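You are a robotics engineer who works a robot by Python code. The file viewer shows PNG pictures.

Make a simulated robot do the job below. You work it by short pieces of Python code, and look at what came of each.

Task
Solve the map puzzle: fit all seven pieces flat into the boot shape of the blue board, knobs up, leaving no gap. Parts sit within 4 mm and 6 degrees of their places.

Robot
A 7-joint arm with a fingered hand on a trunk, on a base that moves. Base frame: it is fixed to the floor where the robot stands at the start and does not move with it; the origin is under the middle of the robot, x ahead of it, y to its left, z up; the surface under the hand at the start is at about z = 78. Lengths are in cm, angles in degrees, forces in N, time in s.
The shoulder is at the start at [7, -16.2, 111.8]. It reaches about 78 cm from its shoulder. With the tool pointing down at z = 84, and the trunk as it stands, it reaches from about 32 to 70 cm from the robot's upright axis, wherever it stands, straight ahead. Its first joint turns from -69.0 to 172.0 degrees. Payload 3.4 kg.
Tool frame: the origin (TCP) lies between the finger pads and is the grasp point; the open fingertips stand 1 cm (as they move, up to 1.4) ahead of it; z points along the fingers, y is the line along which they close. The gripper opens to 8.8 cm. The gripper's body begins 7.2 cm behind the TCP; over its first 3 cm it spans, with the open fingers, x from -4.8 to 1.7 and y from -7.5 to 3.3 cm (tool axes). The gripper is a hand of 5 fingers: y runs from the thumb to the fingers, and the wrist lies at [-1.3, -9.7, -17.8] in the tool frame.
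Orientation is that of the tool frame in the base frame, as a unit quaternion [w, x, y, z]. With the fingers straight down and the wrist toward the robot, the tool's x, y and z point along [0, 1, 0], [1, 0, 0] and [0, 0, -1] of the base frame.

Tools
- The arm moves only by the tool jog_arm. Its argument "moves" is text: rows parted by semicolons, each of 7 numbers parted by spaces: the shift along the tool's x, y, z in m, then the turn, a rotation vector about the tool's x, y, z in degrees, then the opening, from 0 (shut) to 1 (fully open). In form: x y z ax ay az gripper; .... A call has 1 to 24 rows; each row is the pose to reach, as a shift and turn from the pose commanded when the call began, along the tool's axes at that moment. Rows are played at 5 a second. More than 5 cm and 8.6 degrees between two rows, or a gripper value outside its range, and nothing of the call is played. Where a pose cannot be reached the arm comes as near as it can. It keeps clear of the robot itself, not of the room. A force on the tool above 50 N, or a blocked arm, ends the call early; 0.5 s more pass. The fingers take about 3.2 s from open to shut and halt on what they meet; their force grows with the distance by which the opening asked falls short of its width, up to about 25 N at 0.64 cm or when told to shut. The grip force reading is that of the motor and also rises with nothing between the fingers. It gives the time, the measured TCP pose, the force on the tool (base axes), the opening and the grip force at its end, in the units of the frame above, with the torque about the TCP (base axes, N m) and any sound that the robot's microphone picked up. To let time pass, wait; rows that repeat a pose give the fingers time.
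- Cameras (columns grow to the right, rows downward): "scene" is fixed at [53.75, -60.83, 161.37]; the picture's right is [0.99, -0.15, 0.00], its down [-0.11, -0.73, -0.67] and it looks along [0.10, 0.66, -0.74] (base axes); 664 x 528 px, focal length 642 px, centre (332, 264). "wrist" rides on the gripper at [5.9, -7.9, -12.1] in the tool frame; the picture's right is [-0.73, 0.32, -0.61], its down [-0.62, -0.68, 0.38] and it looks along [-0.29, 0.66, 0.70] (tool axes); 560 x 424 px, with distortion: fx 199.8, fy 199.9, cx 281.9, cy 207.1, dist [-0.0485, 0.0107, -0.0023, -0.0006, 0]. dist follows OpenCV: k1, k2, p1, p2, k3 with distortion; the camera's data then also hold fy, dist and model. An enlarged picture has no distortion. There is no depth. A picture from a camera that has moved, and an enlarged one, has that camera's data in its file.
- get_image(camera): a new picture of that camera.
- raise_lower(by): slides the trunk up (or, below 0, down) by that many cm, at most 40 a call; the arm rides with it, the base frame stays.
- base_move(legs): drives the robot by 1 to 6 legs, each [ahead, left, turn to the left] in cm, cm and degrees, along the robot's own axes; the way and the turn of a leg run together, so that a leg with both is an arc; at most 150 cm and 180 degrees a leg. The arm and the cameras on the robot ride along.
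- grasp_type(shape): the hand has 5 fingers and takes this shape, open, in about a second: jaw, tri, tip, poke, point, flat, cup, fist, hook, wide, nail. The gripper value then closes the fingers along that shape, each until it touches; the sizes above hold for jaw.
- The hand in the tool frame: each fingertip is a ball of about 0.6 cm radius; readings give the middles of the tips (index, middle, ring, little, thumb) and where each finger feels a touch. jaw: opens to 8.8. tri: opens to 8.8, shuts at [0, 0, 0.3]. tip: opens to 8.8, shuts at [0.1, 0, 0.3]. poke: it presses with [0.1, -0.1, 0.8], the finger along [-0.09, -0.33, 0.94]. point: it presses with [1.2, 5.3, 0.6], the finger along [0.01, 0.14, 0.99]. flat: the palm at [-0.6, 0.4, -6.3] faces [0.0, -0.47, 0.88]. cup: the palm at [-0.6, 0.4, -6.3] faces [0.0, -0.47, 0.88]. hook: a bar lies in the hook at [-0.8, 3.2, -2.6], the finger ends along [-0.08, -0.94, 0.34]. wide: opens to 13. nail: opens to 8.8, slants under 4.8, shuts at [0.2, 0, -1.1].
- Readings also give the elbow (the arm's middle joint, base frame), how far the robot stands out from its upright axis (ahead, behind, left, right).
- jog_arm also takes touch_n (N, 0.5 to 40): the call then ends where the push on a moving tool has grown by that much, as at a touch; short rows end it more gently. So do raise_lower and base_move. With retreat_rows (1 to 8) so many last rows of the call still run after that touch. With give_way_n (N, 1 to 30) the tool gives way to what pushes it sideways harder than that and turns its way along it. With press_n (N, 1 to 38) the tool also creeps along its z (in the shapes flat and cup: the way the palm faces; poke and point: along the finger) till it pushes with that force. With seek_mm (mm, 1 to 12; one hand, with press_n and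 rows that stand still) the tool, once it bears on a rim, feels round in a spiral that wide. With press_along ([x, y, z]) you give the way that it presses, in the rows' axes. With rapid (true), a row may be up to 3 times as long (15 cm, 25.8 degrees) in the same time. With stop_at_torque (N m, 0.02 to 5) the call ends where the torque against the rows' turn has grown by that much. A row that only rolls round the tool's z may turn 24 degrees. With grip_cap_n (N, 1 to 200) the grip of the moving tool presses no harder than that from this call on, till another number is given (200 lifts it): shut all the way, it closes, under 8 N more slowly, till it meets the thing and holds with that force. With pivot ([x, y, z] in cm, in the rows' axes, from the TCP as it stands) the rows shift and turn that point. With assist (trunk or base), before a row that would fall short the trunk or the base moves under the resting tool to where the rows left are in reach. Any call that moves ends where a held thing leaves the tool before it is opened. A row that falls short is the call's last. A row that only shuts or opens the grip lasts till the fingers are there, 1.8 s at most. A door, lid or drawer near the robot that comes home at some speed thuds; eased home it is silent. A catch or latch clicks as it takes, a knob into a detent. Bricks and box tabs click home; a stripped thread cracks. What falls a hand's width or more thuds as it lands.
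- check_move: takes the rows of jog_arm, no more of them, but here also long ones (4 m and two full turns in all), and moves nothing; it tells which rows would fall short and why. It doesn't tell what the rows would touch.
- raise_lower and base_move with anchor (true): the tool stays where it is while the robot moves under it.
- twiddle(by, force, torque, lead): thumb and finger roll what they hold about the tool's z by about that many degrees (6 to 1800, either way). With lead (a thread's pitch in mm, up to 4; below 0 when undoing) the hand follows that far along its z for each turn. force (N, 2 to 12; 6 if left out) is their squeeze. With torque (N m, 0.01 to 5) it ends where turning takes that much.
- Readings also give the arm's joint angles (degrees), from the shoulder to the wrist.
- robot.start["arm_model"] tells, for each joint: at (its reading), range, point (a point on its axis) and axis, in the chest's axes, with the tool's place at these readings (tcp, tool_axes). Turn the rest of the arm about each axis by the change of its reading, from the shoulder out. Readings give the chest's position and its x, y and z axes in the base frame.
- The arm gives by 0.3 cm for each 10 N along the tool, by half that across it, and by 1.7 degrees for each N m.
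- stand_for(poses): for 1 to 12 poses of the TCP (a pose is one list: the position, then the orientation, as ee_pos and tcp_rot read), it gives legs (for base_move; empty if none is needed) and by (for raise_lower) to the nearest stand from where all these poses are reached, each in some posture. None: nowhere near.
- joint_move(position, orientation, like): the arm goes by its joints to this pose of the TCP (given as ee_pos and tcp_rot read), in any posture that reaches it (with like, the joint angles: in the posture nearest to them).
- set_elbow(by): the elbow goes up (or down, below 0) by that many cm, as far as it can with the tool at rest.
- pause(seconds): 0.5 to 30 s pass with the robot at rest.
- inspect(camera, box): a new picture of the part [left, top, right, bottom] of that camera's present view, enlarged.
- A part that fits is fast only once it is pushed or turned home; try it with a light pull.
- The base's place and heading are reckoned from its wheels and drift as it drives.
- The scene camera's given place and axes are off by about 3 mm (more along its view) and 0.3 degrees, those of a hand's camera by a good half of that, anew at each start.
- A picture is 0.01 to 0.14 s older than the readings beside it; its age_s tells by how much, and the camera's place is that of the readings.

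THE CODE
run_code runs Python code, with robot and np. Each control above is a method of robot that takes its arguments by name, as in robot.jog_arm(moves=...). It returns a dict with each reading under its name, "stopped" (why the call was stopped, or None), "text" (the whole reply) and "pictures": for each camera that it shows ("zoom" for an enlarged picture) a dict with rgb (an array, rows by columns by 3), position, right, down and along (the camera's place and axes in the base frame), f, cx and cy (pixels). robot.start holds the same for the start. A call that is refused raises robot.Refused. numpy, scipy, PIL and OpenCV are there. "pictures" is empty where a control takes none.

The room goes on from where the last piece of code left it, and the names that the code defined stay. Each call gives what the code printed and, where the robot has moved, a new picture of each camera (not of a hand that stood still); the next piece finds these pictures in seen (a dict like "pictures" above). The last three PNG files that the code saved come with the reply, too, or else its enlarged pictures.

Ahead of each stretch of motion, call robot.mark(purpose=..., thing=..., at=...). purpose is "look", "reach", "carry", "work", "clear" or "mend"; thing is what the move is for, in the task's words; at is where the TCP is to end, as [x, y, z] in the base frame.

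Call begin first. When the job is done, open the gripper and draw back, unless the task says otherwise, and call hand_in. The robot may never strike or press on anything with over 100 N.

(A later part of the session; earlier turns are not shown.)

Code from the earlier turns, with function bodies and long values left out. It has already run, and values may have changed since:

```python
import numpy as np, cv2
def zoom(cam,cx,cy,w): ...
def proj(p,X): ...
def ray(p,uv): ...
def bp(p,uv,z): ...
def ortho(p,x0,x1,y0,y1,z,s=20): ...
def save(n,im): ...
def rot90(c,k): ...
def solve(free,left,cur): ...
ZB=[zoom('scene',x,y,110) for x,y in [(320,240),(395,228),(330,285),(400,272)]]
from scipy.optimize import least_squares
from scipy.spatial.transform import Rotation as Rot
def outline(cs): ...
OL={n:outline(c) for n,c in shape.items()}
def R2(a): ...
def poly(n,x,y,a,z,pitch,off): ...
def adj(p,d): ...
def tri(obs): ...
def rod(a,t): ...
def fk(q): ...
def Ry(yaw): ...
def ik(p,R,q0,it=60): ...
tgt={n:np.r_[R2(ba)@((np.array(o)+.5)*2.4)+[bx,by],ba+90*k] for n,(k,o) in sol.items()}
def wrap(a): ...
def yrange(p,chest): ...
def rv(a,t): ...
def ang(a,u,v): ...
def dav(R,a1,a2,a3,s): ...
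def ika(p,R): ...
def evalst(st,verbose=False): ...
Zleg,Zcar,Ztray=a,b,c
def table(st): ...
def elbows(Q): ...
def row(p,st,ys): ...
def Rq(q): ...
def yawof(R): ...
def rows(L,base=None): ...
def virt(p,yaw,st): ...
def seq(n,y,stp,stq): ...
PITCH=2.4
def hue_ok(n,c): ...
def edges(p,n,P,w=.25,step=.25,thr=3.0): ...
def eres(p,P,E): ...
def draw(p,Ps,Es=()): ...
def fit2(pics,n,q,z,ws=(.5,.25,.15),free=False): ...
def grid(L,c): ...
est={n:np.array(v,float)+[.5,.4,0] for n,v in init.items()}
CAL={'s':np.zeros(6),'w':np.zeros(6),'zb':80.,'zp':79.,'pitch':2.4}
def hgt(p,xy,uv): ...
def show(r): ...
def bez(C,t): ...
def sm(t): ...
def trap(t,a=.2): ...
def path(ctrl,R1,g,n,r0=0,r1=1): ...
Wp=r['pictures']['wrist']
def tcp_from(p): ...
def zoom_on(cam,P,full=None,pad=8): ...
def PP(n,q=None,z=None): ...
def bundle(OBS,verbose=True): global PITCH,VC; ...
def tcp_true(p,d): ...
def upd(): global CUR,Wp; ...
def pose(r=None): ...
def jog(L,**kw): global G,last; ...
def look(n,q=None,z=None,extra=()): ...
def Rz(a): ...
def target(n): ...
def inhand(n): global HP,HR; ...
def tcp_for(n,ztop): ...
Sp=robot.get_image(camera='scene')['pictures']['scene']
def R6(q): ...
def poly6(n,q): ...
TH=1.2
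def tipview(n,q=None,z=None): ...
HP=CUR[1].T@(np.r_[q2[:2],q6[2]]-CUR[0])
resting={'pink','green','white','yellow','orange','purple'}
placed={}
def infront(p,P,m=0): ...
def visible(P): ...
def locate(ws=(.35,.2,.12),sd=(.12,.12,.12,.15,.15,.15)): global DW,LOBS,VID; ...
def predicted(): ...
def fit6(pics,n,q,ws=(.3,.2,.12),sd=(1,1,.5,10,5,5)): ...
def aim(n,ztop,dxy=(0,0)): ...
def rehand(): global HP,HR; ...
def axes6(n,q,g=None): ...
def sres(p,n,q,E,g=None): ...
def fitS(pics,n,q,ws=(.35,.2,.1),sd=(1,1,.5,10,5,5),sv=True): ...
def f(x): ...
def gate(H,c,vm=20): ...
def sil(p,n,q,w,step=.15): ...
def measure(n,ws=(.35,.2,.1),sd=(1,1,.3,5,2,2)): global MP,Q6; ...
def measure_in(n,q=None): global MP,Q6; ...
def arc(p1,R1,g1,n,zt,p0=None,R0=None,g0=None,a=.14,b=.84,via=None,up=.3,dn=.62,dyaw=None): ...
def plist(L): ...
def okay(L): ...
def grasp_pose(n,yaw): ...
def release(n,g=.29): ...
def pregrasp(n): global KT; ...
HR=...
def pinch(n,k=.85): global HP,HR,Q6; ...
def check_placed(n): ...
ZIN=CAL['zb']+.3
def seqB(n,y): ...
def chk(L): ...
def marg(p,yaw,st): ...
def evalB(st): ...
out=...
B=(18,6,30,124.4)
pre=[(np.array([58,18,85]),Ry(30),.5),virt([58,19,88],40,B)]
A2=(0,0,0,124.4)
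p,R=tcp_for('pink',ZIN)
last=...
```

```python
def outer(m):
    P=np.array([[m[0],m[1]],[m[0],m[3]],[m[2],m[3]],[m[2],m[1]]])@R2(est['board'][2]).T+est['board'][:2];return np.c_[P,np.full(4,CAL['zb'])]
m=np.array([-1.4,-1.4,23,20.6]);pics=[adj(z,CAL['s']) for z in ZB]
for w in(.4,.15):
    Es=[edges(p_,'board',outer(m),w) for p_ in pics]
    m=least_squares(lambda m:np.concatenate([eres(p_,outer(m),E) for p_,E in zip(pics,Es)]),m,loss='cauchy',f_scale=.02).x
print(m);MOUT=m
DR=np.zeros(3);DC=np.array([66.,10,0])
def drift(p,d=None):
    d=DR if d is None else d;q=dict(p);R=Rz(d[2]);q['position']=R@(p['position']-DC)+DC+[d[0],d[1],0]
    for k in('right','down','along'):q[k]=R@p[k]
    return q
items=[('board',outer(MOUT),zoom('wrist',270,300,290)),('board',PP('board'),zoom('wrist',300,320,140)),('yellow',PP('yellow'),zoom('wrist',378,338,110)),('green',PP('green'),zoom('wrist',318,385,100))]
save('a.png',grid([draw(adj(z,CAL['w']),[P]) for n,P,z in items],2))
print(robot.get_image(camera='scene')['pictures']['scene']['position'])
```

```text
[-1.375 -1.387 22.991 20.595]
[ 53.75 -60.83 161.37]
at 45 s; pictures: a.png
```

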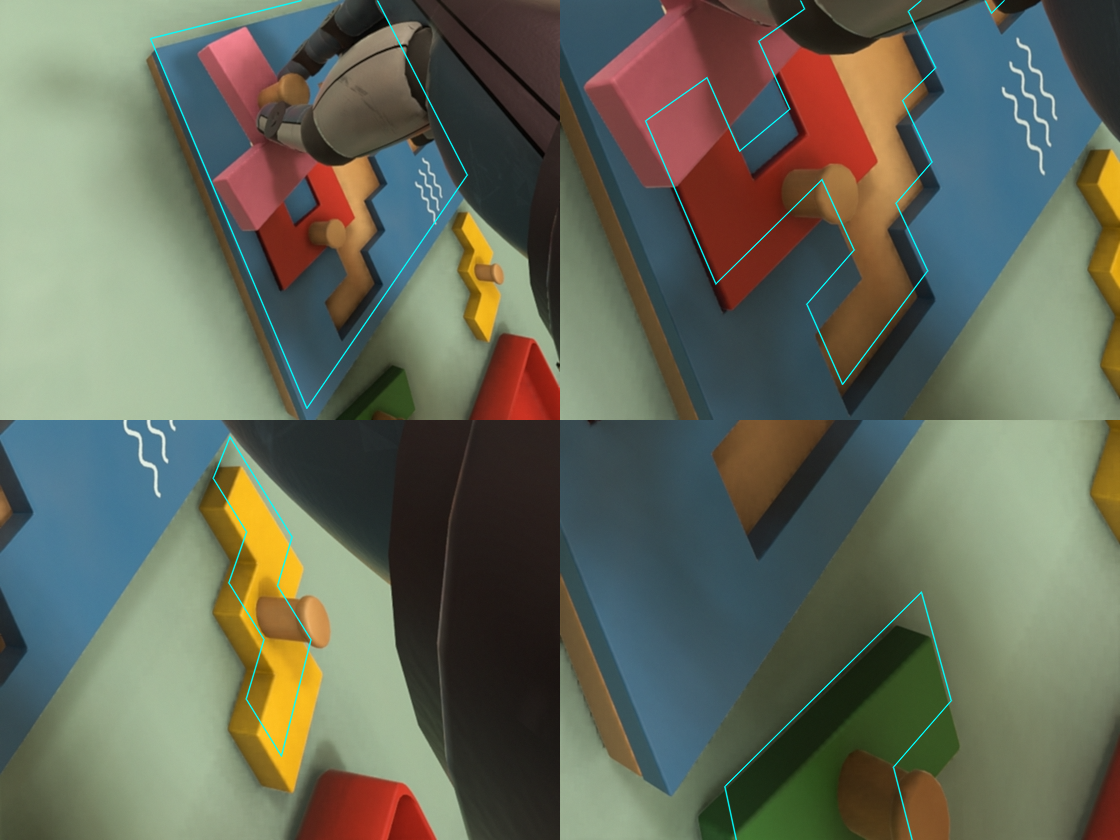

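```python
d=np.array([0,0,1.03]);x=Rz(d[2])@(CUR[0]-DC)+DC;d[:2]=np.array([57.85,18.88])-x[:2];print(d)
for w in(.45,.25,.12):
    Es=[edges(adj(drift(z,d),CAL['w']),n,P,w) for n,P,z in items]
    r=least_squares(lambda d:np.concatenate([eres(adj(drift(z,d),CAL['w']),P,E) for (n,P,z),E in zip(items,Es)]),d,loss='cauchy',f_scale=w/5);d=r.x;print(d,np.median(np.abs(r.fun)),[len(E) for E in Es])
DR=d
save('b.png',grid([draw(adj(drift(z),CAL['w']),[P],[E]) for (n,P,z),E in zip(items,Es)],2))
def zoom(cam,cx,cy,w):
    h=w*(528/664 if cam=='scene' else 424/560)
    z=robot.inspect(camera=cam,box=[int(round(cx-w/2)),int(round(cy-h/2)),int(round(cx+w/2)),int(round(cy+h/2))])['pictures']['zoom']
    return drift(z) if cam=='wrist' else z
def upd():
    global Wp,CUR
    Wp=drift(robot.get_image(camera='wrist')['pictures']['wrist']);CUR=tcp_from(Wp)
def dense(P,k=12): return np.vstack([P+(np.roll(P,-1,0)-P)*t for t in np.arange(k)/k])
def locate(ws=(.35,.2,.12),sd=(.12,.12,.12,.15,.15,.15)):
    global DW
    items=[];B=PP('board');v=visible(B);U=OL['board'][0][:,0]
    for m in(v&(U<=4),v&(U>=4)):
        if m.sum()>=2: items.append(('board',B,zoom_on('wrist',B[m],Wp),1))
    O=outer(MOUT);Od=dense(O);items.append(('board',O,zoom_on('wrist',Od[visible(Od)],Wp),.5))
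    for n in resting:
        if visible(PP(n)).mean()>.7: items.append((n,PP(n),zoom_on('wrist',PP(n),Wp),.7))
    d=CAL['w'].copy()
    for w in ws:
        Es=[edges(adj(z,d),n,P,w) for n,P,z,_ in items]
        for k,(n,P,z,_) in enumerate(items):
            if P is B and placed:   # leave out the rim where a piece stands beside it
                E=Es[k];i=E[:,0].astype(int);X=P[i]+(P[(i+1)%len(P)]-P[i])*E[:,1:2]
                near=np.array([max(cv2.pointPolygonTest(PP(m_,target(m_))[:,:2].astype(np.float32),(float(x[0]),float(x[1])),True) for m_ in placed)>-.5 for x in X],bool)
                Es[k]=E[~near]
        def f(d):
            o=[]
            for (n,P,z,wt),E in zip(items,Es):
                e=eres(adj(z,d),P,E)/(w/4);o.append(wt*e/np.sqrt(1+e*e))
            return np.r_[np.concatenate(o),(d-CAL['w'])/sd]
        r=least_squares(f,d);d=r.x
    DW=d
    print('locate',d-CAL['w'],[(it[0],len(E)) for it,E in zip(items,Es)],'med %.4f'%(np.median(np.abs(r.fun))*w/4),'true-CUR',tcp_true(Wp,DW)[0]-CUR[0])
    save('c.png',grid([draw(adj(z,d),[P],[E]) for (n,P,z,_),E in zip(items,Es)][:3],3))
upd();locate()
def wristfit(n,sd=(1,1,.02,5,.7,.7)):
    """in-hand pose from the wrist camera alone"""
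    global Q6
    p,R=tcp_true(Wp,DW);q=predicted();q[:3]=p+R@HP;P=poly6(n,q);print('pred',q)
    Q6=fitS([adj(zoom_on('wrist',np.vstack([P,P-[0,0,1.2]]),Wp,pad=10),DW)],n,q,(.25,.15,.08),sd)
wristfit('pink')
p,R=tcp_for('pink',CAL['zb']+TH+.6)
L=path([[p[0],p[1],88],p+[0,0,2.5],p],R,0,16,0,.82);plist(L);okay(L)
```

```text
[0.268 1.058 1.03 ]
[0.035 0.872 0.763] 0.02055130588274956 [206, 147, 89, 27]
[0.034 0.867 0.755] 0.02054887636712266 [206, 140, 92, 36]
[0.037 0.87  0.734] 0.018591573764771496 [210, 128, 92, 36]
locate [ 0.011  0.067  0.067  0.017 -0.019 -0.033] [('board', 73), ('board', 58), ('board', 223), ('yellow', 91)] med 0.0033 true-CUR [ 0.045 -0.045 -0.067]
pred [57.649 18.701 87.767 17.192  0.188  0.342]
pink fitS [57.605 18.72  87.812 16.909  0.124  0.986] sd [0.008 0.006 0.011 0.199 0.347 0.458] [114] med 0.0066
[[ 58.13  18.62  89.08  43.05   0.  ]
 [ 59.49  18.28  88.99  47.42   0.  ]
 [ 61.59  17.75  88.81  54.48   0.  ]
 [ 64.19  17.09  88.55  62.11   0.  ]
 [ 66.98  16.39  88.18  69.74   0.  ]
 [ 69.37  15.79  87.74  77.37   0.  ]
 [ 71.2   15.33  87.26  85.     0.  ]
 [ 72.56  14.99  86.74  92.63   0.  ]
 [ 73.51  14.75  86.19 100.26   0.  ]
 [ 74.12  14.59  85.61 107.9    0.  ]
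 [ 74.47  14.5   85.01 115.16   0.  ]
 [ 74.63  14.46  84.42 119.87   0.  ]
 [ 74.68  14.45  83.95 121.67   0.  ]
 [ 74.69  14.45  83.61 121.69   0.  ]
 [ 74.69  14.45  83.4  121.69   0.  ]
 [ 74.69  14.45  83.33 121.69   0.  ]]
every row is in reach
at 45 s; pictures: scene, wrist, b.png, c.png, a.png
```

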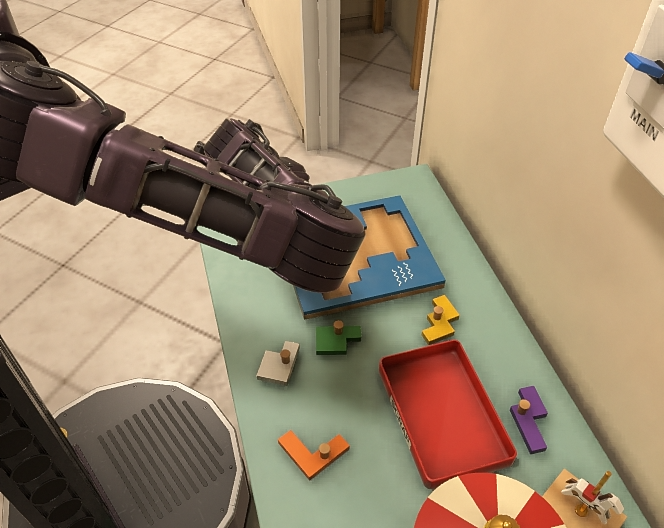

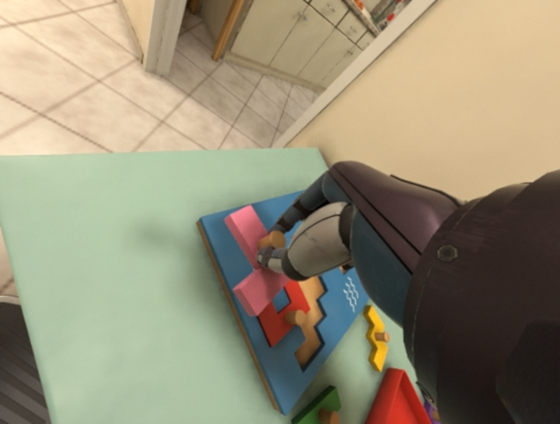

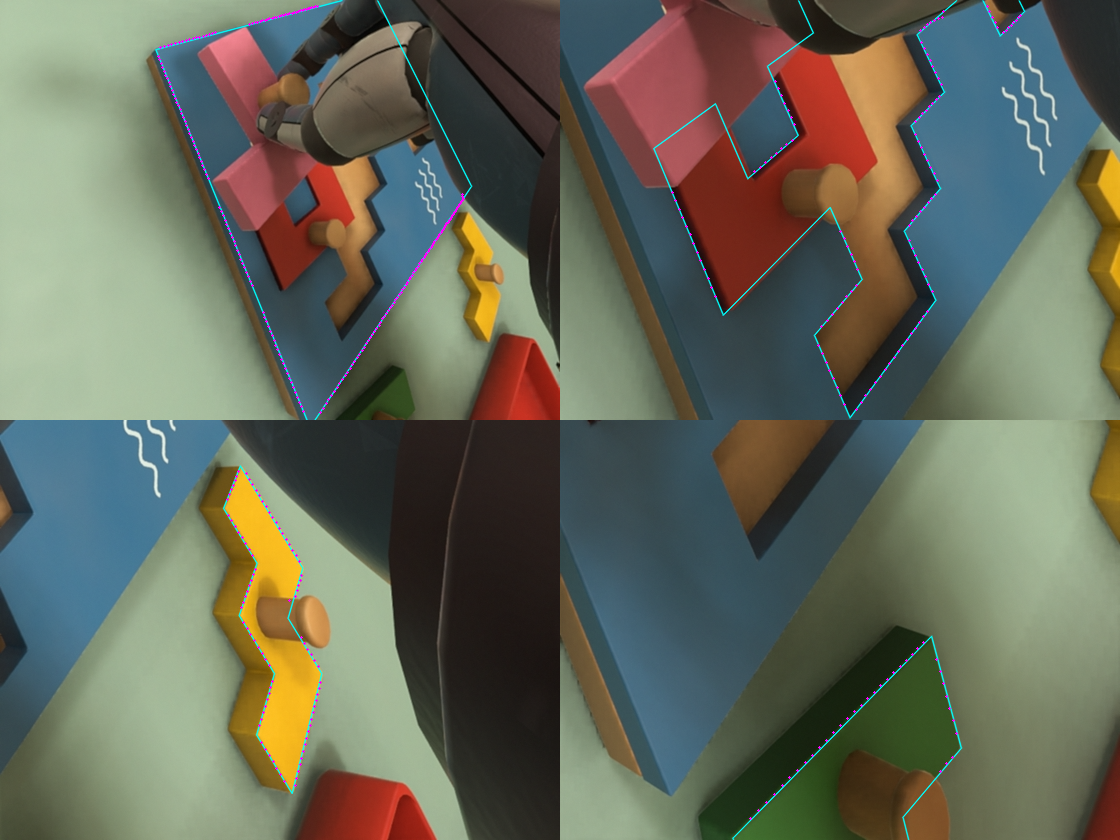

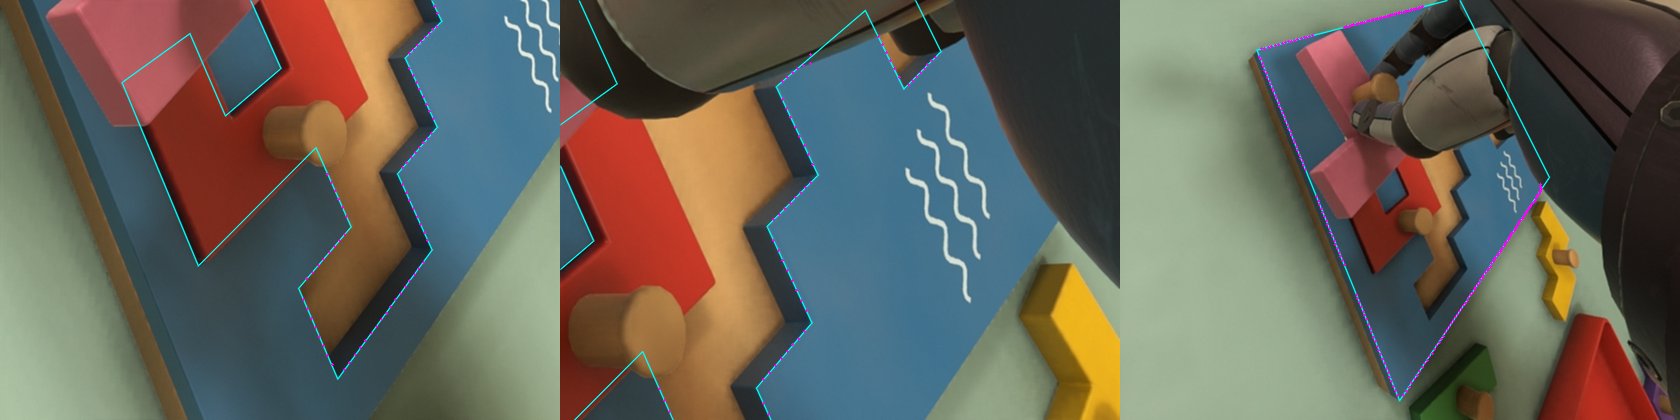

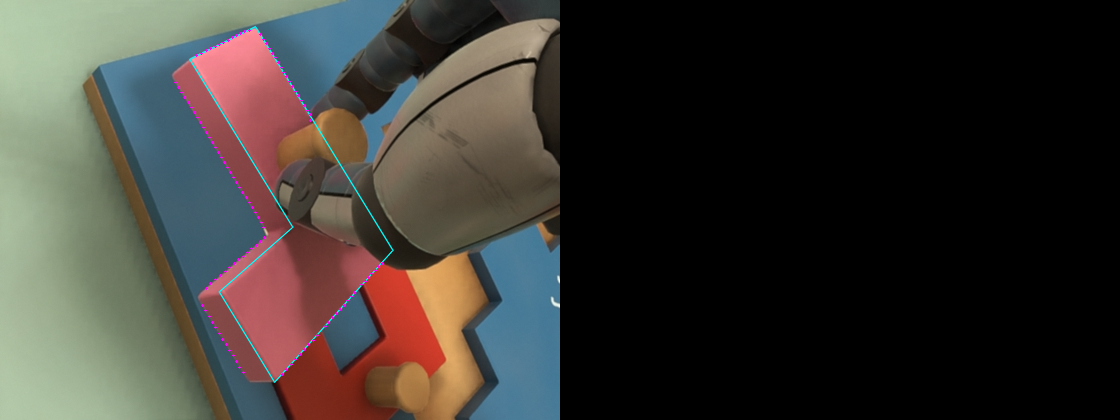

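```python
def bd(u,v): return R2(est['board'][2])@[u,v]
p,R=tcp_for('pink',CAL['zb']+TH+.6);p[:2]+=bd(0,.08)
jog(path([[p[0],p[1],88],p+[0,0,2.5],p],R,0,16,0,.82))
def offs(n):
    t=target(n);o=R2(-est['board'][2])@(Q6[:2]-t[:2]);print('OFF board axes',o,'yaw %.2f'%wrap(Q6[3]-t[2]),'tilt',Q6[4:],'gap %.2f'%(Q6[2]-TH-CAL['zb']));return o
def sceneview(n):
    P=poly6(n,Q6);a=adj(zoom_on('scene',P,Sp),CAL['s']);save('b.png',draw(a,[P]));return a
locate();wristfit('pink');offs('pink');sceneview('pink');print(last['elbow'])
```

```text
stop None t 49.1 pos [74.63, 13.7, 83.27] yaw 120.96 z [ 0.005 -0.005 -1.   ] F [0.3, -0.4, 0.0] M [0.01, 0.0, -0.01] w 0.9 gf 5.6
   tips [[0.07, 0.96, 0.3], [-0.71, -0.29, -4.69], [-2.14, -0.57, -5.32], [-3.04, -0.58, -5.81], [-0.04, -1.05, 0.15]] q [64.5, 34.7, -90.5, 43.6, 126.6, -65.0, -100.0] {'touch': [[0.02, 0.66, 0.3], None, None, None, [0.07, -0.69, 0.2]], "joints allow a turn about the tool's z of": [40.0, -10.0]}
   cam tcp [74.679 14.556 83.309] yaw 121.66 [ 0.003 -0.004 -1.   ] err [ 0.002  0.026 -0.02 ]
locate [ 0.034  0.043  0.045  0.102 -0.114 -0.055] [('board', 99), ('board', 109), ('board', 231)] med 0.0032 true-CUR [ 0.013  0.035 -0.037]
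pred [74.678 14.538 81.99  97.257 -0.197 -0.071]
pink fitS [74.657 14.513 81.999 96.821 -0.731 -0.128] sd [0.006 0.008 0.011 0.203 0.499 0.33 ] [114] med 0.0062
OFF board axes [-0.003  0.11 ] yaw -0.46 tilt [-0.731 -0.128] gap 0.55
[60.4, -6.07, 112.9]
at 49 s; pictures: scene, wrist, c.png, a.png, b.png
```

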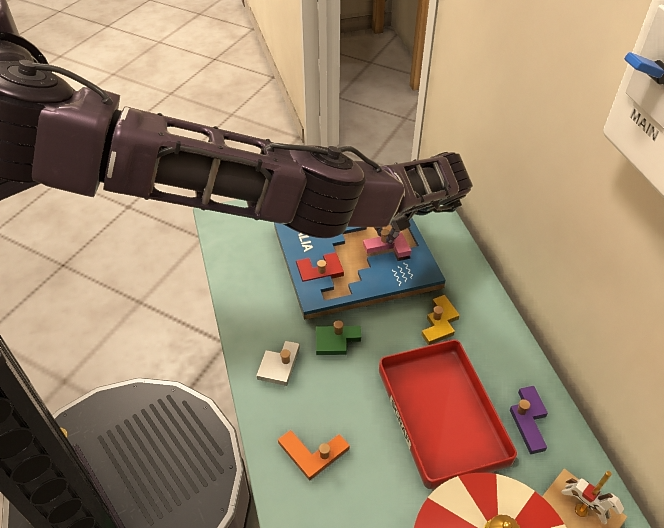

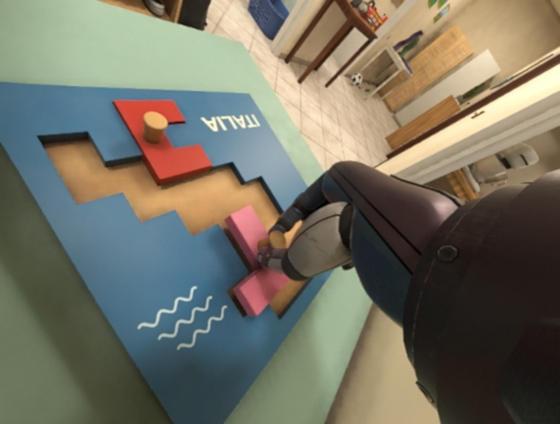

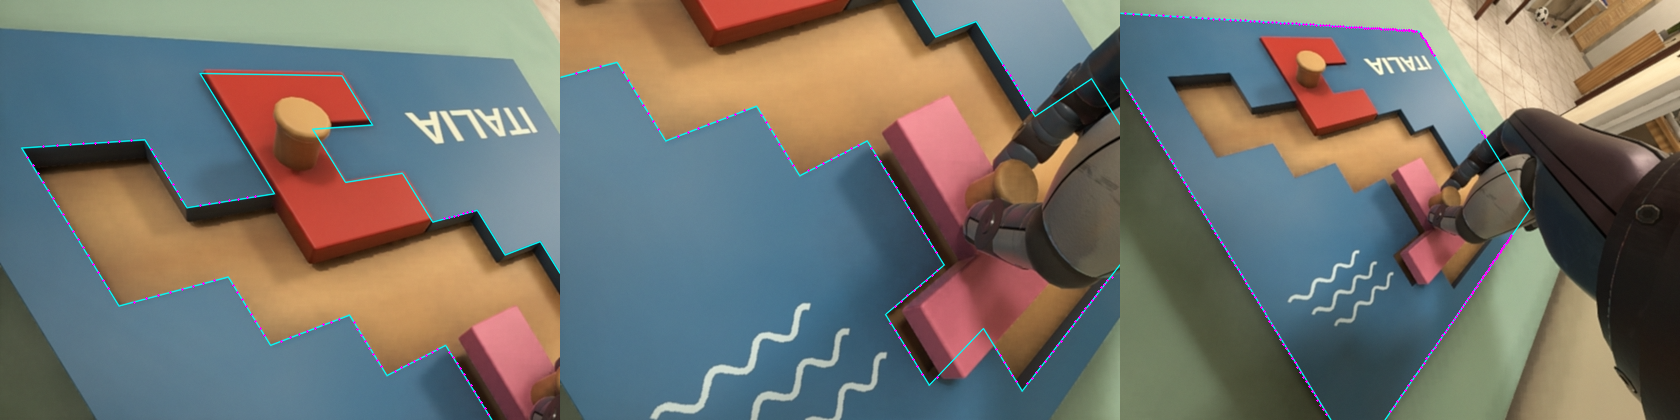

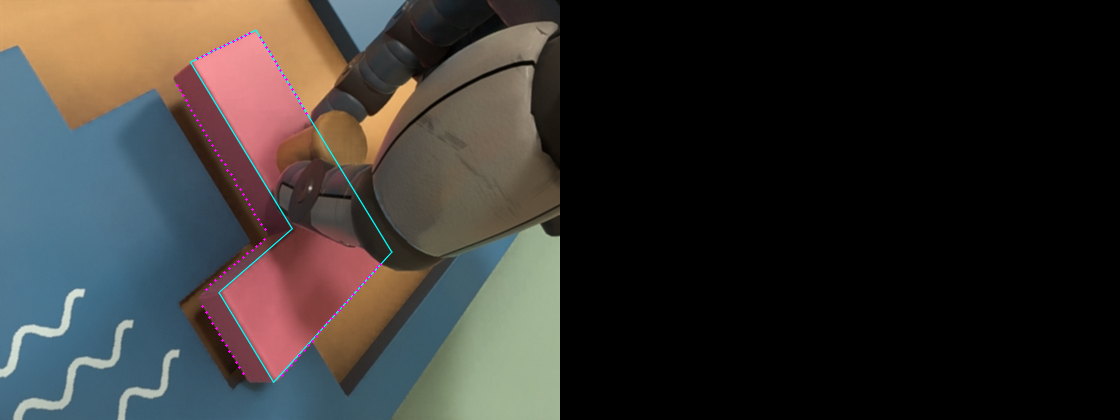

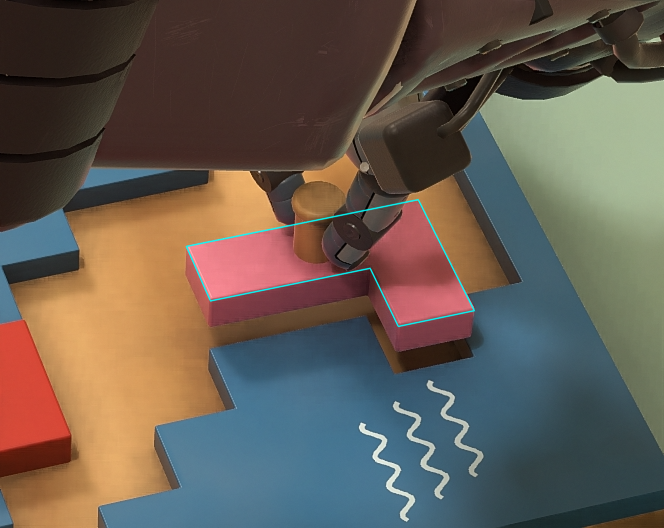

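```python
def stereo(n,sd=(1,1,.05,5,.7,.7)):
    global Q6
    p,R=tcp_true(Wp,DW);q=predicted();q[:3]=p+R@HP;P=poly6(n,q);P=np.vstack([P,P-[0,0,1.2]]);print('pred',q)
    Q6=fitS([adj(zoom_on('scene',P,Sp),CAL['s']),adj(zoom_on('wrist',P,Wp,pad=10),DW)],n,q,(.25,.15,.08),sd);return offs(n)
def insert(n,entry=(0,0),final=(0,0),ktilt=.5,touch=3):
    t=target(n);c=CUR[0]+CUR[1]@HP
    dR=Rot.from_rotvec(np.radians([-ktilt*Q6[4],-ktilt*Q6[5],wrap(t[2]-Q6[3])])).as_matrix();R=dR@CUR[1];b=c+dR@(CUR[0]-c)
    zr=CAL['zb']+TH;gap=Q6[2]-zr;L=[]
    zs=[zr+gap*.7,zr+gap*.35,zr,zr-.2,zr-.45,zr-.7,ZIN+.05,ZIN-.02] if gap>.25 else [zr+gap*.5,zr,zr-.2,zr-.45,zr-.7,ZIN+.05,ZIN-.02]
    for z in zs:
        s=sm((zr-.25-z)/.6);o=bd(*entry)*(1-s)+bd(*final)*s
        L.append((b+np.r_[t[:2]+o,z]-Q6[:3],R,0))
    jog(L,touch_n=touch)
def seated(n):
    global Q6
    locate();p,R=tcp_true(Wp,DW);q=predicted();q[:3]=p+R@HP;measure_in(n,q);offs(n)
o=stereo('pink')
if abs(o[0])<.15 and abs(o[1]-.08)<.15:
    rehand();insert('pink',(0,.08),(0,-.02));seated('pink')
```

```text
pred [74.678 14.538 81.99  97.257 -0.197 -0.071]
pink fitS [74.658 14.502 82.023 96.942 -1.559  0.114] sd [0.004 0.008 0.01  0.134 0.214 0.168] [122, 114] med 0.0042
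OFF board axes [-0.003  0.099] yaw -0.34 tilt [-1.559  0.114] gap 0.58
HP [ 0.074 -0.05   1.249]
stop stopped in row 7: the force on the tool changed by as much as was asked; the commanded pose now lies on the row's line, as far along as the tool got t 51.1 pos [74.75, 13.56, 82.42] yaw 121.11 z [ 0.006  0.01  -1.   ] F [0.6, 0.2, -0.7] M [0.04, 0.04, 0.01] w 1.02 gf 4.9
   tips [[0.15, 1.11, 0.28], [-0.57, -0.2, -4.85], [-2.09, -0.36, -5.42], [-3.14, -0.5, -5.83], [0.02, -1.13, 0.17]] q [63.0, 33.4, -89.1, 40.2, 127.1, -65.8, -103.0] {'touch': [[0.11, 0.72, 0.35], None, None, None, [0.17, -0.64, 0.36]], "joints allow a turn about the tool's z of": [40.0, -10.0], 'stopped in row 7': "the force on the tool changed by as much as was asked; the commanded pose now lies on the row's line, as far along as the tool got"}
   cam tcp [74.663 14.578 82.445] yaw 122.09 [ 0.003  0.008 -1.   ] err [-0.032  0.158  0.632]
locate [-0.096  0.107 -0.024  0.056 -0.121  0.018] [('board', 96), ('board', 108), ('board', 218)] med 0.0027 true-CUR [ 0.027 -0.123 -0.099]
pred [74.656 14.382 81.097 97.372 -0.822  0.123]
pink fit6 [74.697 14.424 81.138 95.96  -1.276 -2.779] sd [0.009 0.02  0.02  0.26  0.414 0.379] [109, 103] med 0.0058
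off target [0.023 0.02 ] yaw -1.32 top above board [1.15 1.02 0.7  0.76 0.98 1.05]
OFF board axes [0.026 0.017] yaw -1.32 tilt [-1.276 -2.779] gap -0.31
at 51 s; pictures: scene, wrist, c.png, a.png
```

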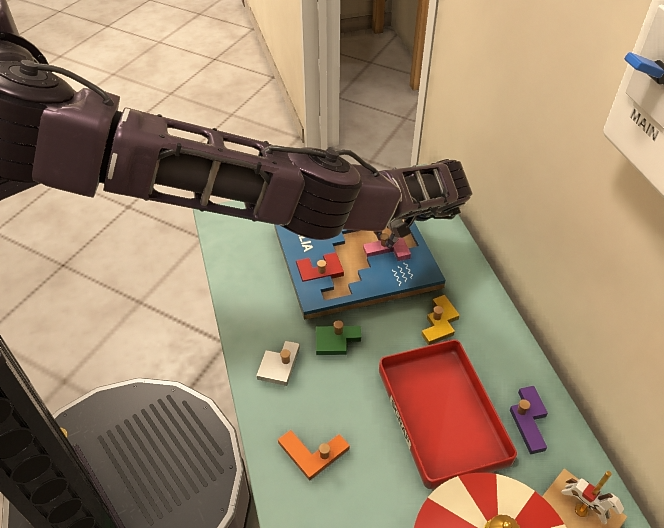

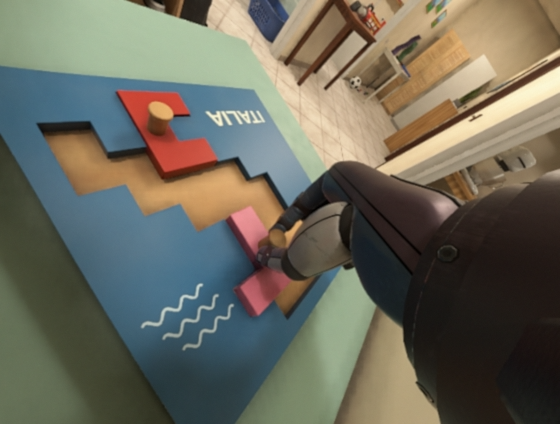

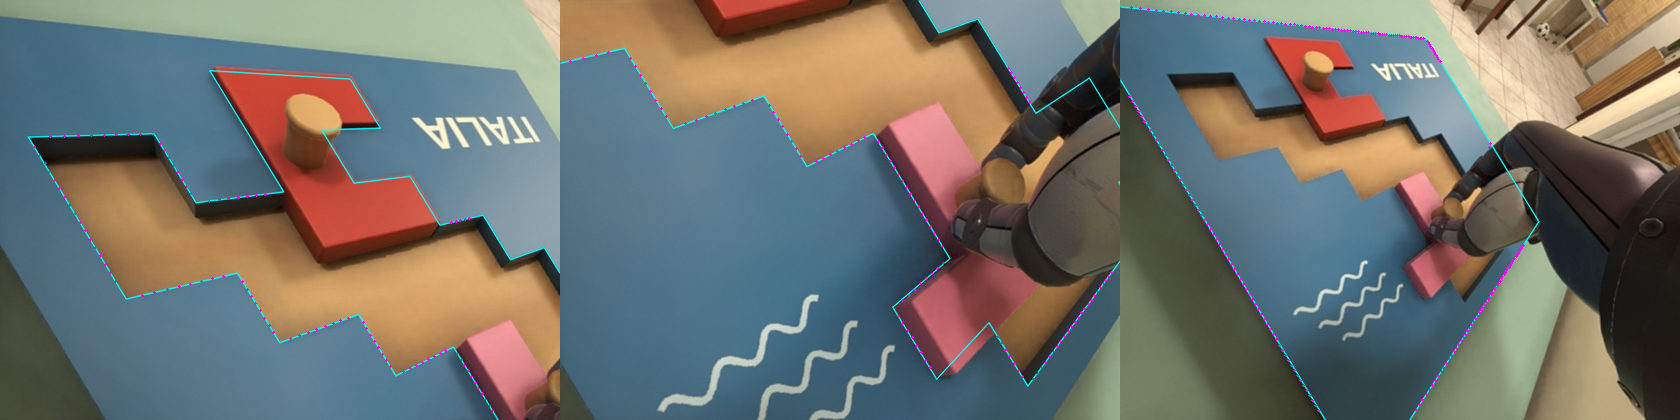

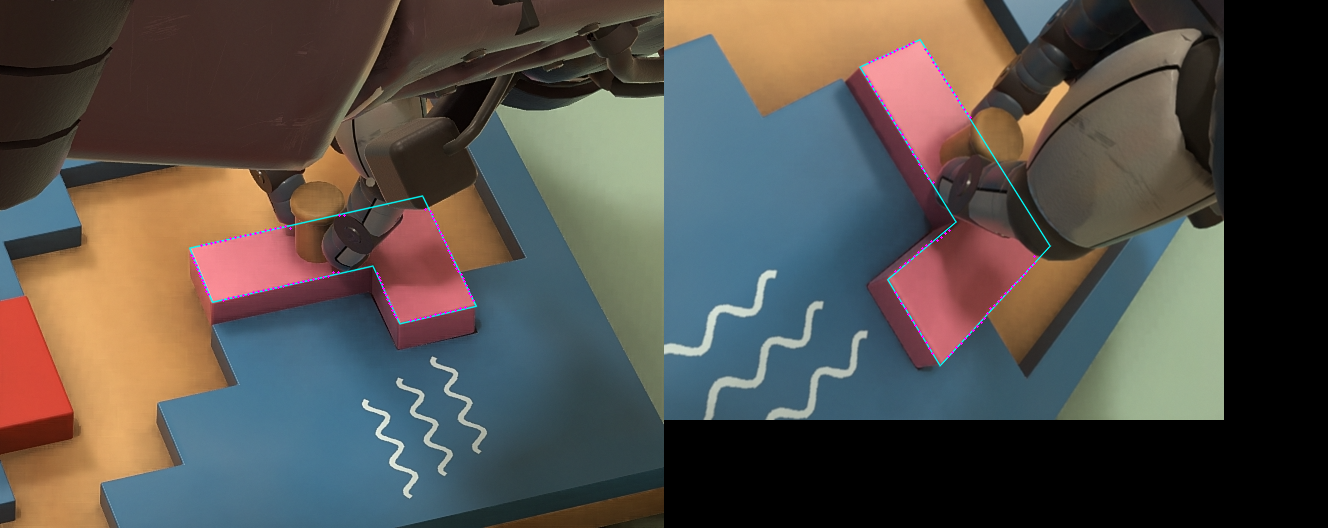

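```python
def bpt(u,v,z=None): return np.r_[est['board'][:2]+bd(u*PITCH,v*PITCH),CAL['zb'] if z is None else z]
def closeup(u,v,n=None):
    ims=[]
    for cam,full,d in[('scene',Sp,CAL['s']),('wrist',Wp,DW)]:
        a=adj(zoom_on(cam,bpt(u,v)[None],full),d);c=proj(a,bpt(u,v));hw=110 if cam=='scene' else 200
        x0=int(np.clip(c[0]-hw,0,a['rgb'].shape[1]-2*hw));y0=int(np.clip(c[1]-hw,0,a['rgb'].shape[0]-2*hw));k=400/hw
        b=dict(a);b['rgb']=cv2.resize((255*(a['rgb'][y0:y0+2*hw,x0:x0+2*hw]/255.)**.7).astype(np.uint8),(800,800),interpolation=cv2.INTER_CUBIC);b['f']=a['f']*k;b['cx']=(a['cx']-x0)*k;b['cy']=(a['cy']-y0)*k
        if 'fy' in b:b['fy']=a['fy']*k
        im=b['rgb'].copy()
        for X in dense(PP('board'),6):
            x=proj(b,X)
            if np.abs(x).max()<2000:cv2.circle(im,(int(x[0]),int(x[1])),2,(0,255,0),-1)
        ims.append(im)
    save('b.png',grid(ims,2))
closeup(7.3,2.7)
def overlap(n,q):
    P=poly6(n,q)-R6(q)[:,2]*TH;T=PP(n,target(n));D=(P[:,:2]-T[:,:2])@R2(est['board'][2]);C=((T[:,:2]-est['board'][:2])@R2(est['board'][2])/PITCH).round().astype(int)
    for c,d,z in zip(C,D,P[:,2]):print(tuple(c.tolist()),d,'bottom vs rim %.2f'%(z-CAL['zb']))
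overlap('pink',Q6)
```

```text
(8, 2) [-0.008 -0.094] bottom vs rim -0.05
(8, 4) [ 0.103 -0.097] bottom vs rim -0.18
(5, 4) [0.112 0.062] bottom vs rim -0.50
(5, 3) [0.058 0.063] bottom vs rim -0.44
(7, 3) [ 0.051 -0.044] bottom vs rim -0.22
(7, 2) [-0.005 -0.043] bottom vs rim -0.15
at 51 s; pictures: b.png
```

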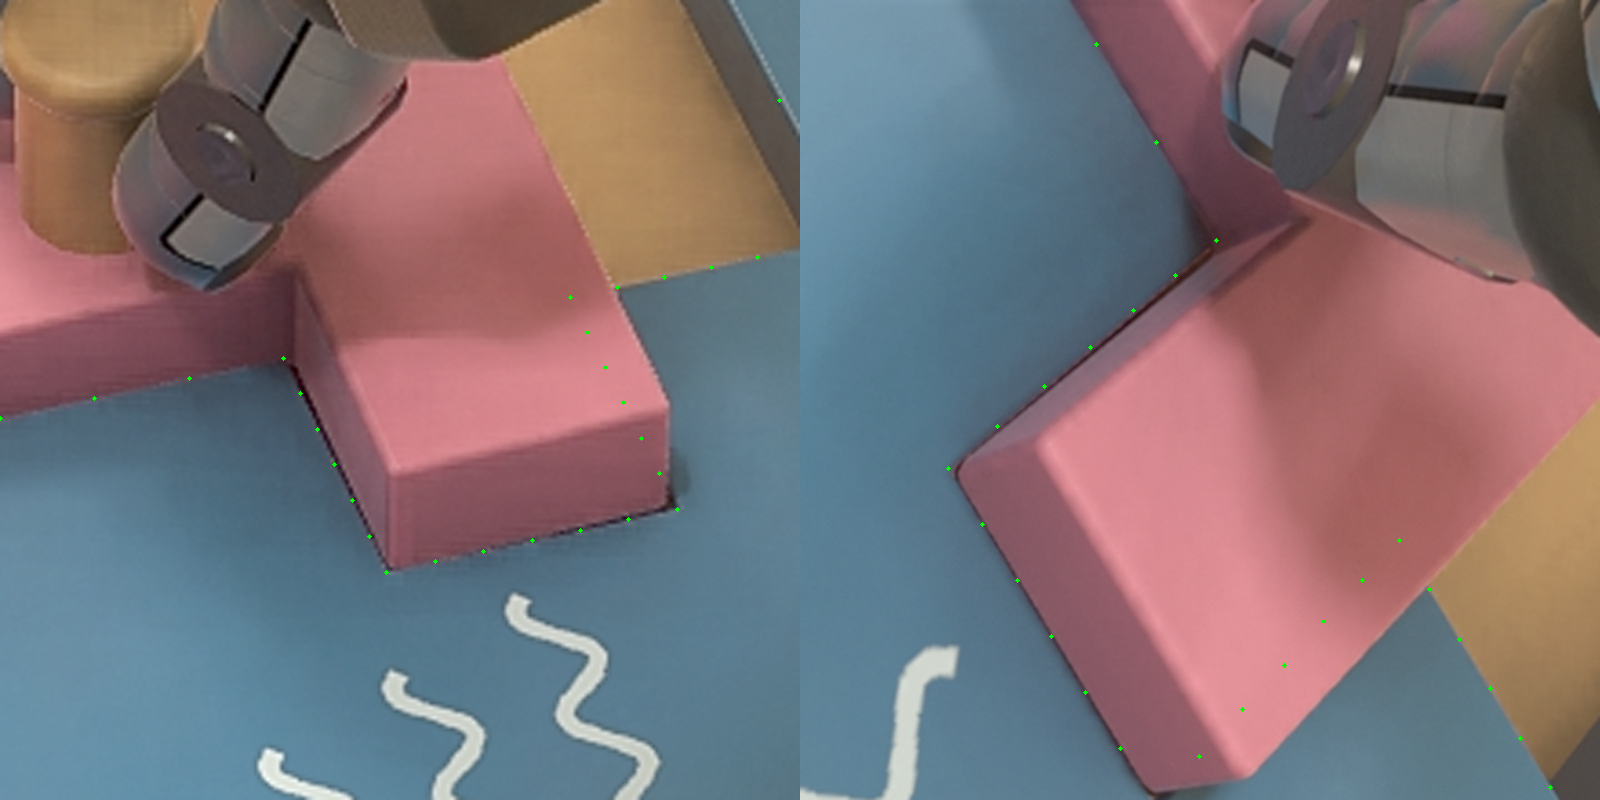

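```python
def nudge(n,duv,dyaw,dtilt,dzs,fin=(0,0),touch=3):
    c=CUR[0]+CUR[1]@HP;dR=Rot.from_rotvec(np.radians([*dtilt,dyaw])).as_matrix();R=dR@CUR[1];b=c+dR@(CUR[0]-c)
    L=[(b+np.r_[bd(*duv)+(bd(*fin) if i==len(dzs)-1 else 0),dz],R,0) for i,dz in enumerate(dzs)];jog(L,touch_n=touch)
nudge('pink',(-.04,.06),.8,(.5,1.5),[.02,-.08,-.22,-.38,-.5,-.56],fin=(0,-.05))
seated('pink');overlap('pink',Q6)
```

```text
stop None t 52.7 pos [74.74, 13.47, 81.88] yaw 121.79 z [-0.02   0.019 -1.   ] F [0.0, 1.4, 1.1] M [0.0, -0.02, -0.01] w 1.09 gf 4.9
   tips [[0.09, 0.93, 0.26], [-0.57, -0.2, -4.85], [-2.09, -0.36, -5.42], [-3.14, -0.5, -5.83], [-0.02, -1.13, 0.21]] q [62.2, 30.4, -87.8, 33.0, 128.3, -69.7, -107.0] {'touch': [[-0.01, 0.66, 0.22], None, None, None, [0.13, -0.66, 0.21]], "joints allow a turn about the tool's z of": [50.0, 0.0]}
   cam tcp [74.71  14.478 81.949] yaw 122.75 [-0.022  0.017 -1.   ] err [ 0.056 -0.095  0.064]
locate [-0.083  0.058  0.002  0.119 -0.1   -0.047] [('board', 95), ('board', 105), ('board', 220)] med 0.0027 true-CUR [-0.025 -0.071 -0.081]
pred [74.621 14.346 80.619 98.049 -0.321  1.504]
pink fit6 [74.698 14.361 80.706 97.65  -0.222 -1.965] sd [0.009 0.021 0.021 0.298 0.44  0.427] [103, 102] med 0.0056
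off target [ 0.025 -0.043] yaw 0.37 top above board [0.61 0.57 0.33 0.35 0.51 0.53]
OFF board axes [ 0.019 -0.046] yaw 0.37 tilt [-0.222 -1.965] gap -0.74
(8, 2) [ 0.08  -0.032] bottom vs rim -0.59
(8, 4) [ 0.051 -0.033] bottom vs rim -0.63
(5, 4) [ 0.055 -0.079] bottom vs rim -0.87
(5, 3) [ 0.069 -0.079] bottom vs rim -0.85
(7, 3) [ 0.066 -0.047] bottom vs rim -0.69
(7, 2) [ 0.081 -0.047] bottom vs rim -0.67
at 53 s; pictures: scene, wrist, c.png, a.png
```

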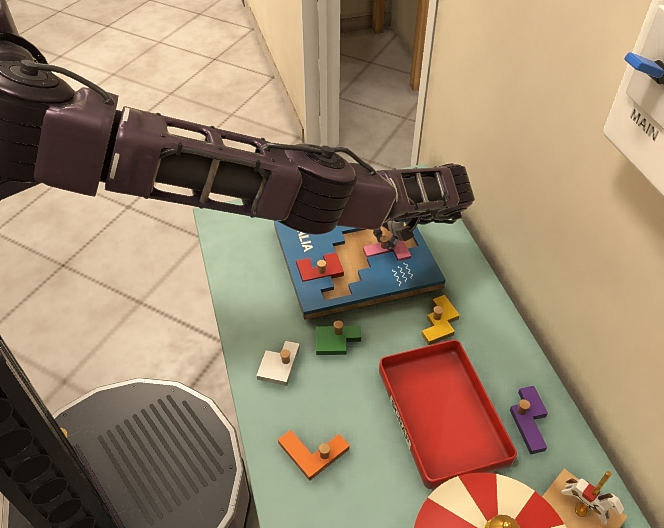

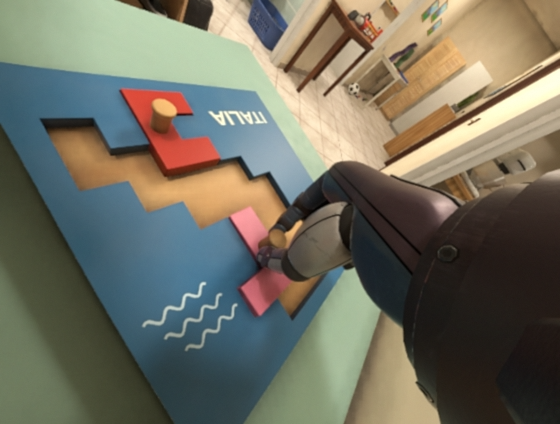

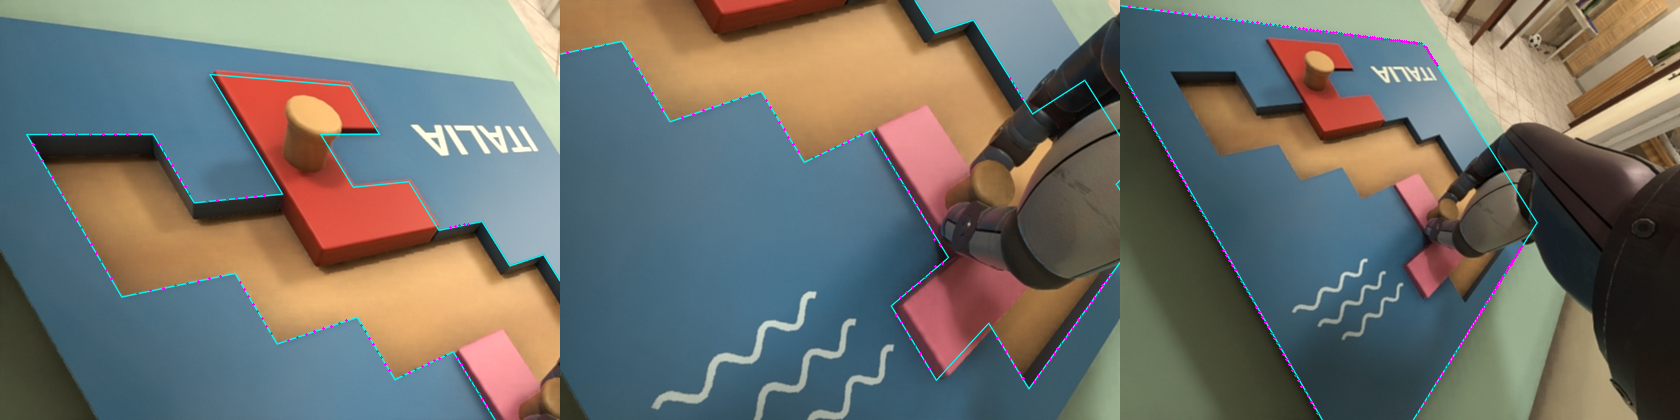

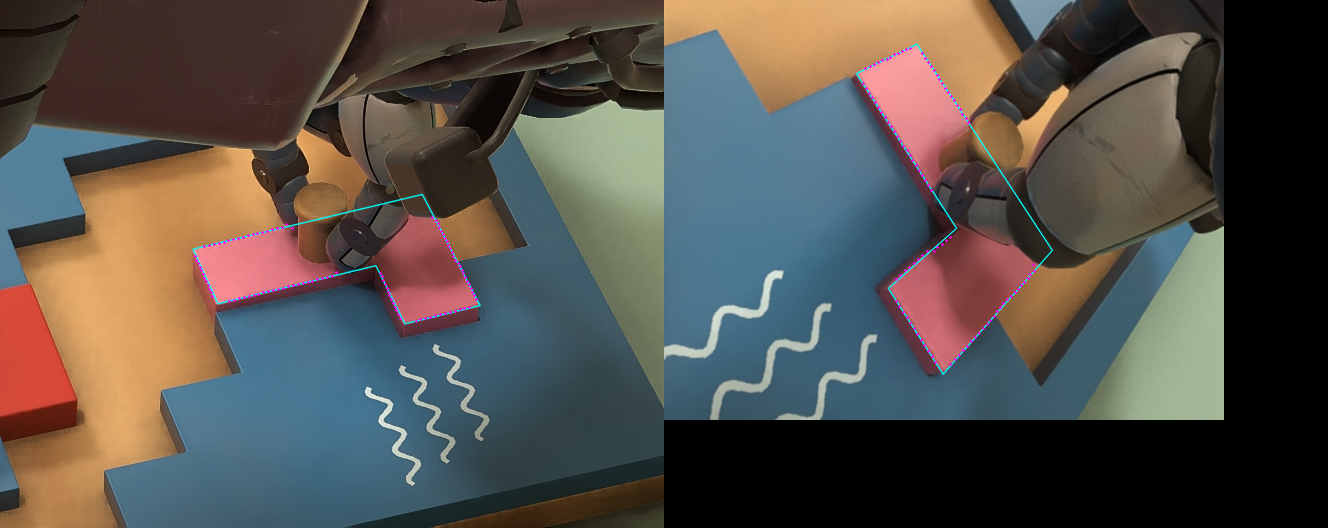

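```python
KN=np.array([.05,-.04,1.33])
def goto(n,yaw,nrows,zt=85.5,prev=None,**kw):
    global HR
    g,R=grasp_pose(n,yaw);kw={'a':.2,'b':.8,**kw}
    L=arc(g,R,.31,nrows,zt,g0=.29,**kw)
    if not okay(L): return False
    if prev: release(prev)
    robot.mark(purpose='reach',thing=n+' piece',at=g.tolist())
    jog(arc(g,R,.31,nrows,zt,**kw))
    resting.discard(n);locate();HR=pregrasp(n);return not last['stopped']
goto('green',105,14,prev='pink')
save('b.png',check_placed('pink'))
```

```text
every row is in reach
stop None t 54.0 pos [74.78, 13.44, 81.85] yaw 121.79 z [-0.02   0.019 -1.   ] F [0.3, -0.2, -0.3] M [0.0, -0.01, 0.01] w 2.69 gf 0.1
   tips [[0.09, 1.86, 0.32], [-0.68, -0.29, -3.94], [-2.14, -0.7, -4.81], [-2.99, -0.7, -5.32], [-0.11, -1.87, 0.23]] q [62.2, 30.4, -87.8, 33.0, 128.3, -69.7, -107.0] {'mean force': [-0.49, 0.13, 0.17], "joints allow a turn about the tool's z of": [50.0, 0.0]}
   cam tcp [74.75  14.456 81.916] yaw 122.75 [-0.021  0.017 -1.   ] err [ 0.04  -0.022 -0.032]
stop None t 57.1 pos [63.62, -2.04, 80.35] yaw 104.02 z [ 0.001  0.006 -1.   ] F [-0.8, -0.3, 0.2] M [0.01, 0.01, -0.01] w 2.77 gf 0.1
   tips [[0.09, 1.86, 0.32], [-0.68, -0.29, -3.94], [-2.21, -0.63, -4.77], [-2.97, -0.7, -5.17], [-0.03, -1.96, 0.24]] q [48.0, 71.2, -91.3, 89.7, 126.4, -35.6, -90.8] {"joints allow a turn about the tool's z of": [20.0, -160.0]}
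   cam tcp [63.839 -1.186 80.313] yaw 105.07 [-0.003  0.005 -1.   ] err [-0.27   0.126 -0.159]
locate [ 0.044  0.161 -0.127 -0.049 -0.067 -0.075] [('board', 4), ('board', 114), ('white', 80), ('yellow', 89)] med 0.0059 true-CUR [ 0.14  -0.165  0.041]
green fitS [64.036 -1.365 79.142 -7.35   0.     0.   ] sd [0.005 0.005 0.001 0.122 0.01  0.01 ] [100] med 0.0035
moved [-0.035 -0.001  0.     0.096  0.     0.   ] knob in tool [-0.053 -0.033  1.212]
pink placed off (board axes) [ 0.029 -0.054] yaw 0.05 76 0.0030
at 57 s; pictures: scene, wrist, c.png, a.png, b.png
```

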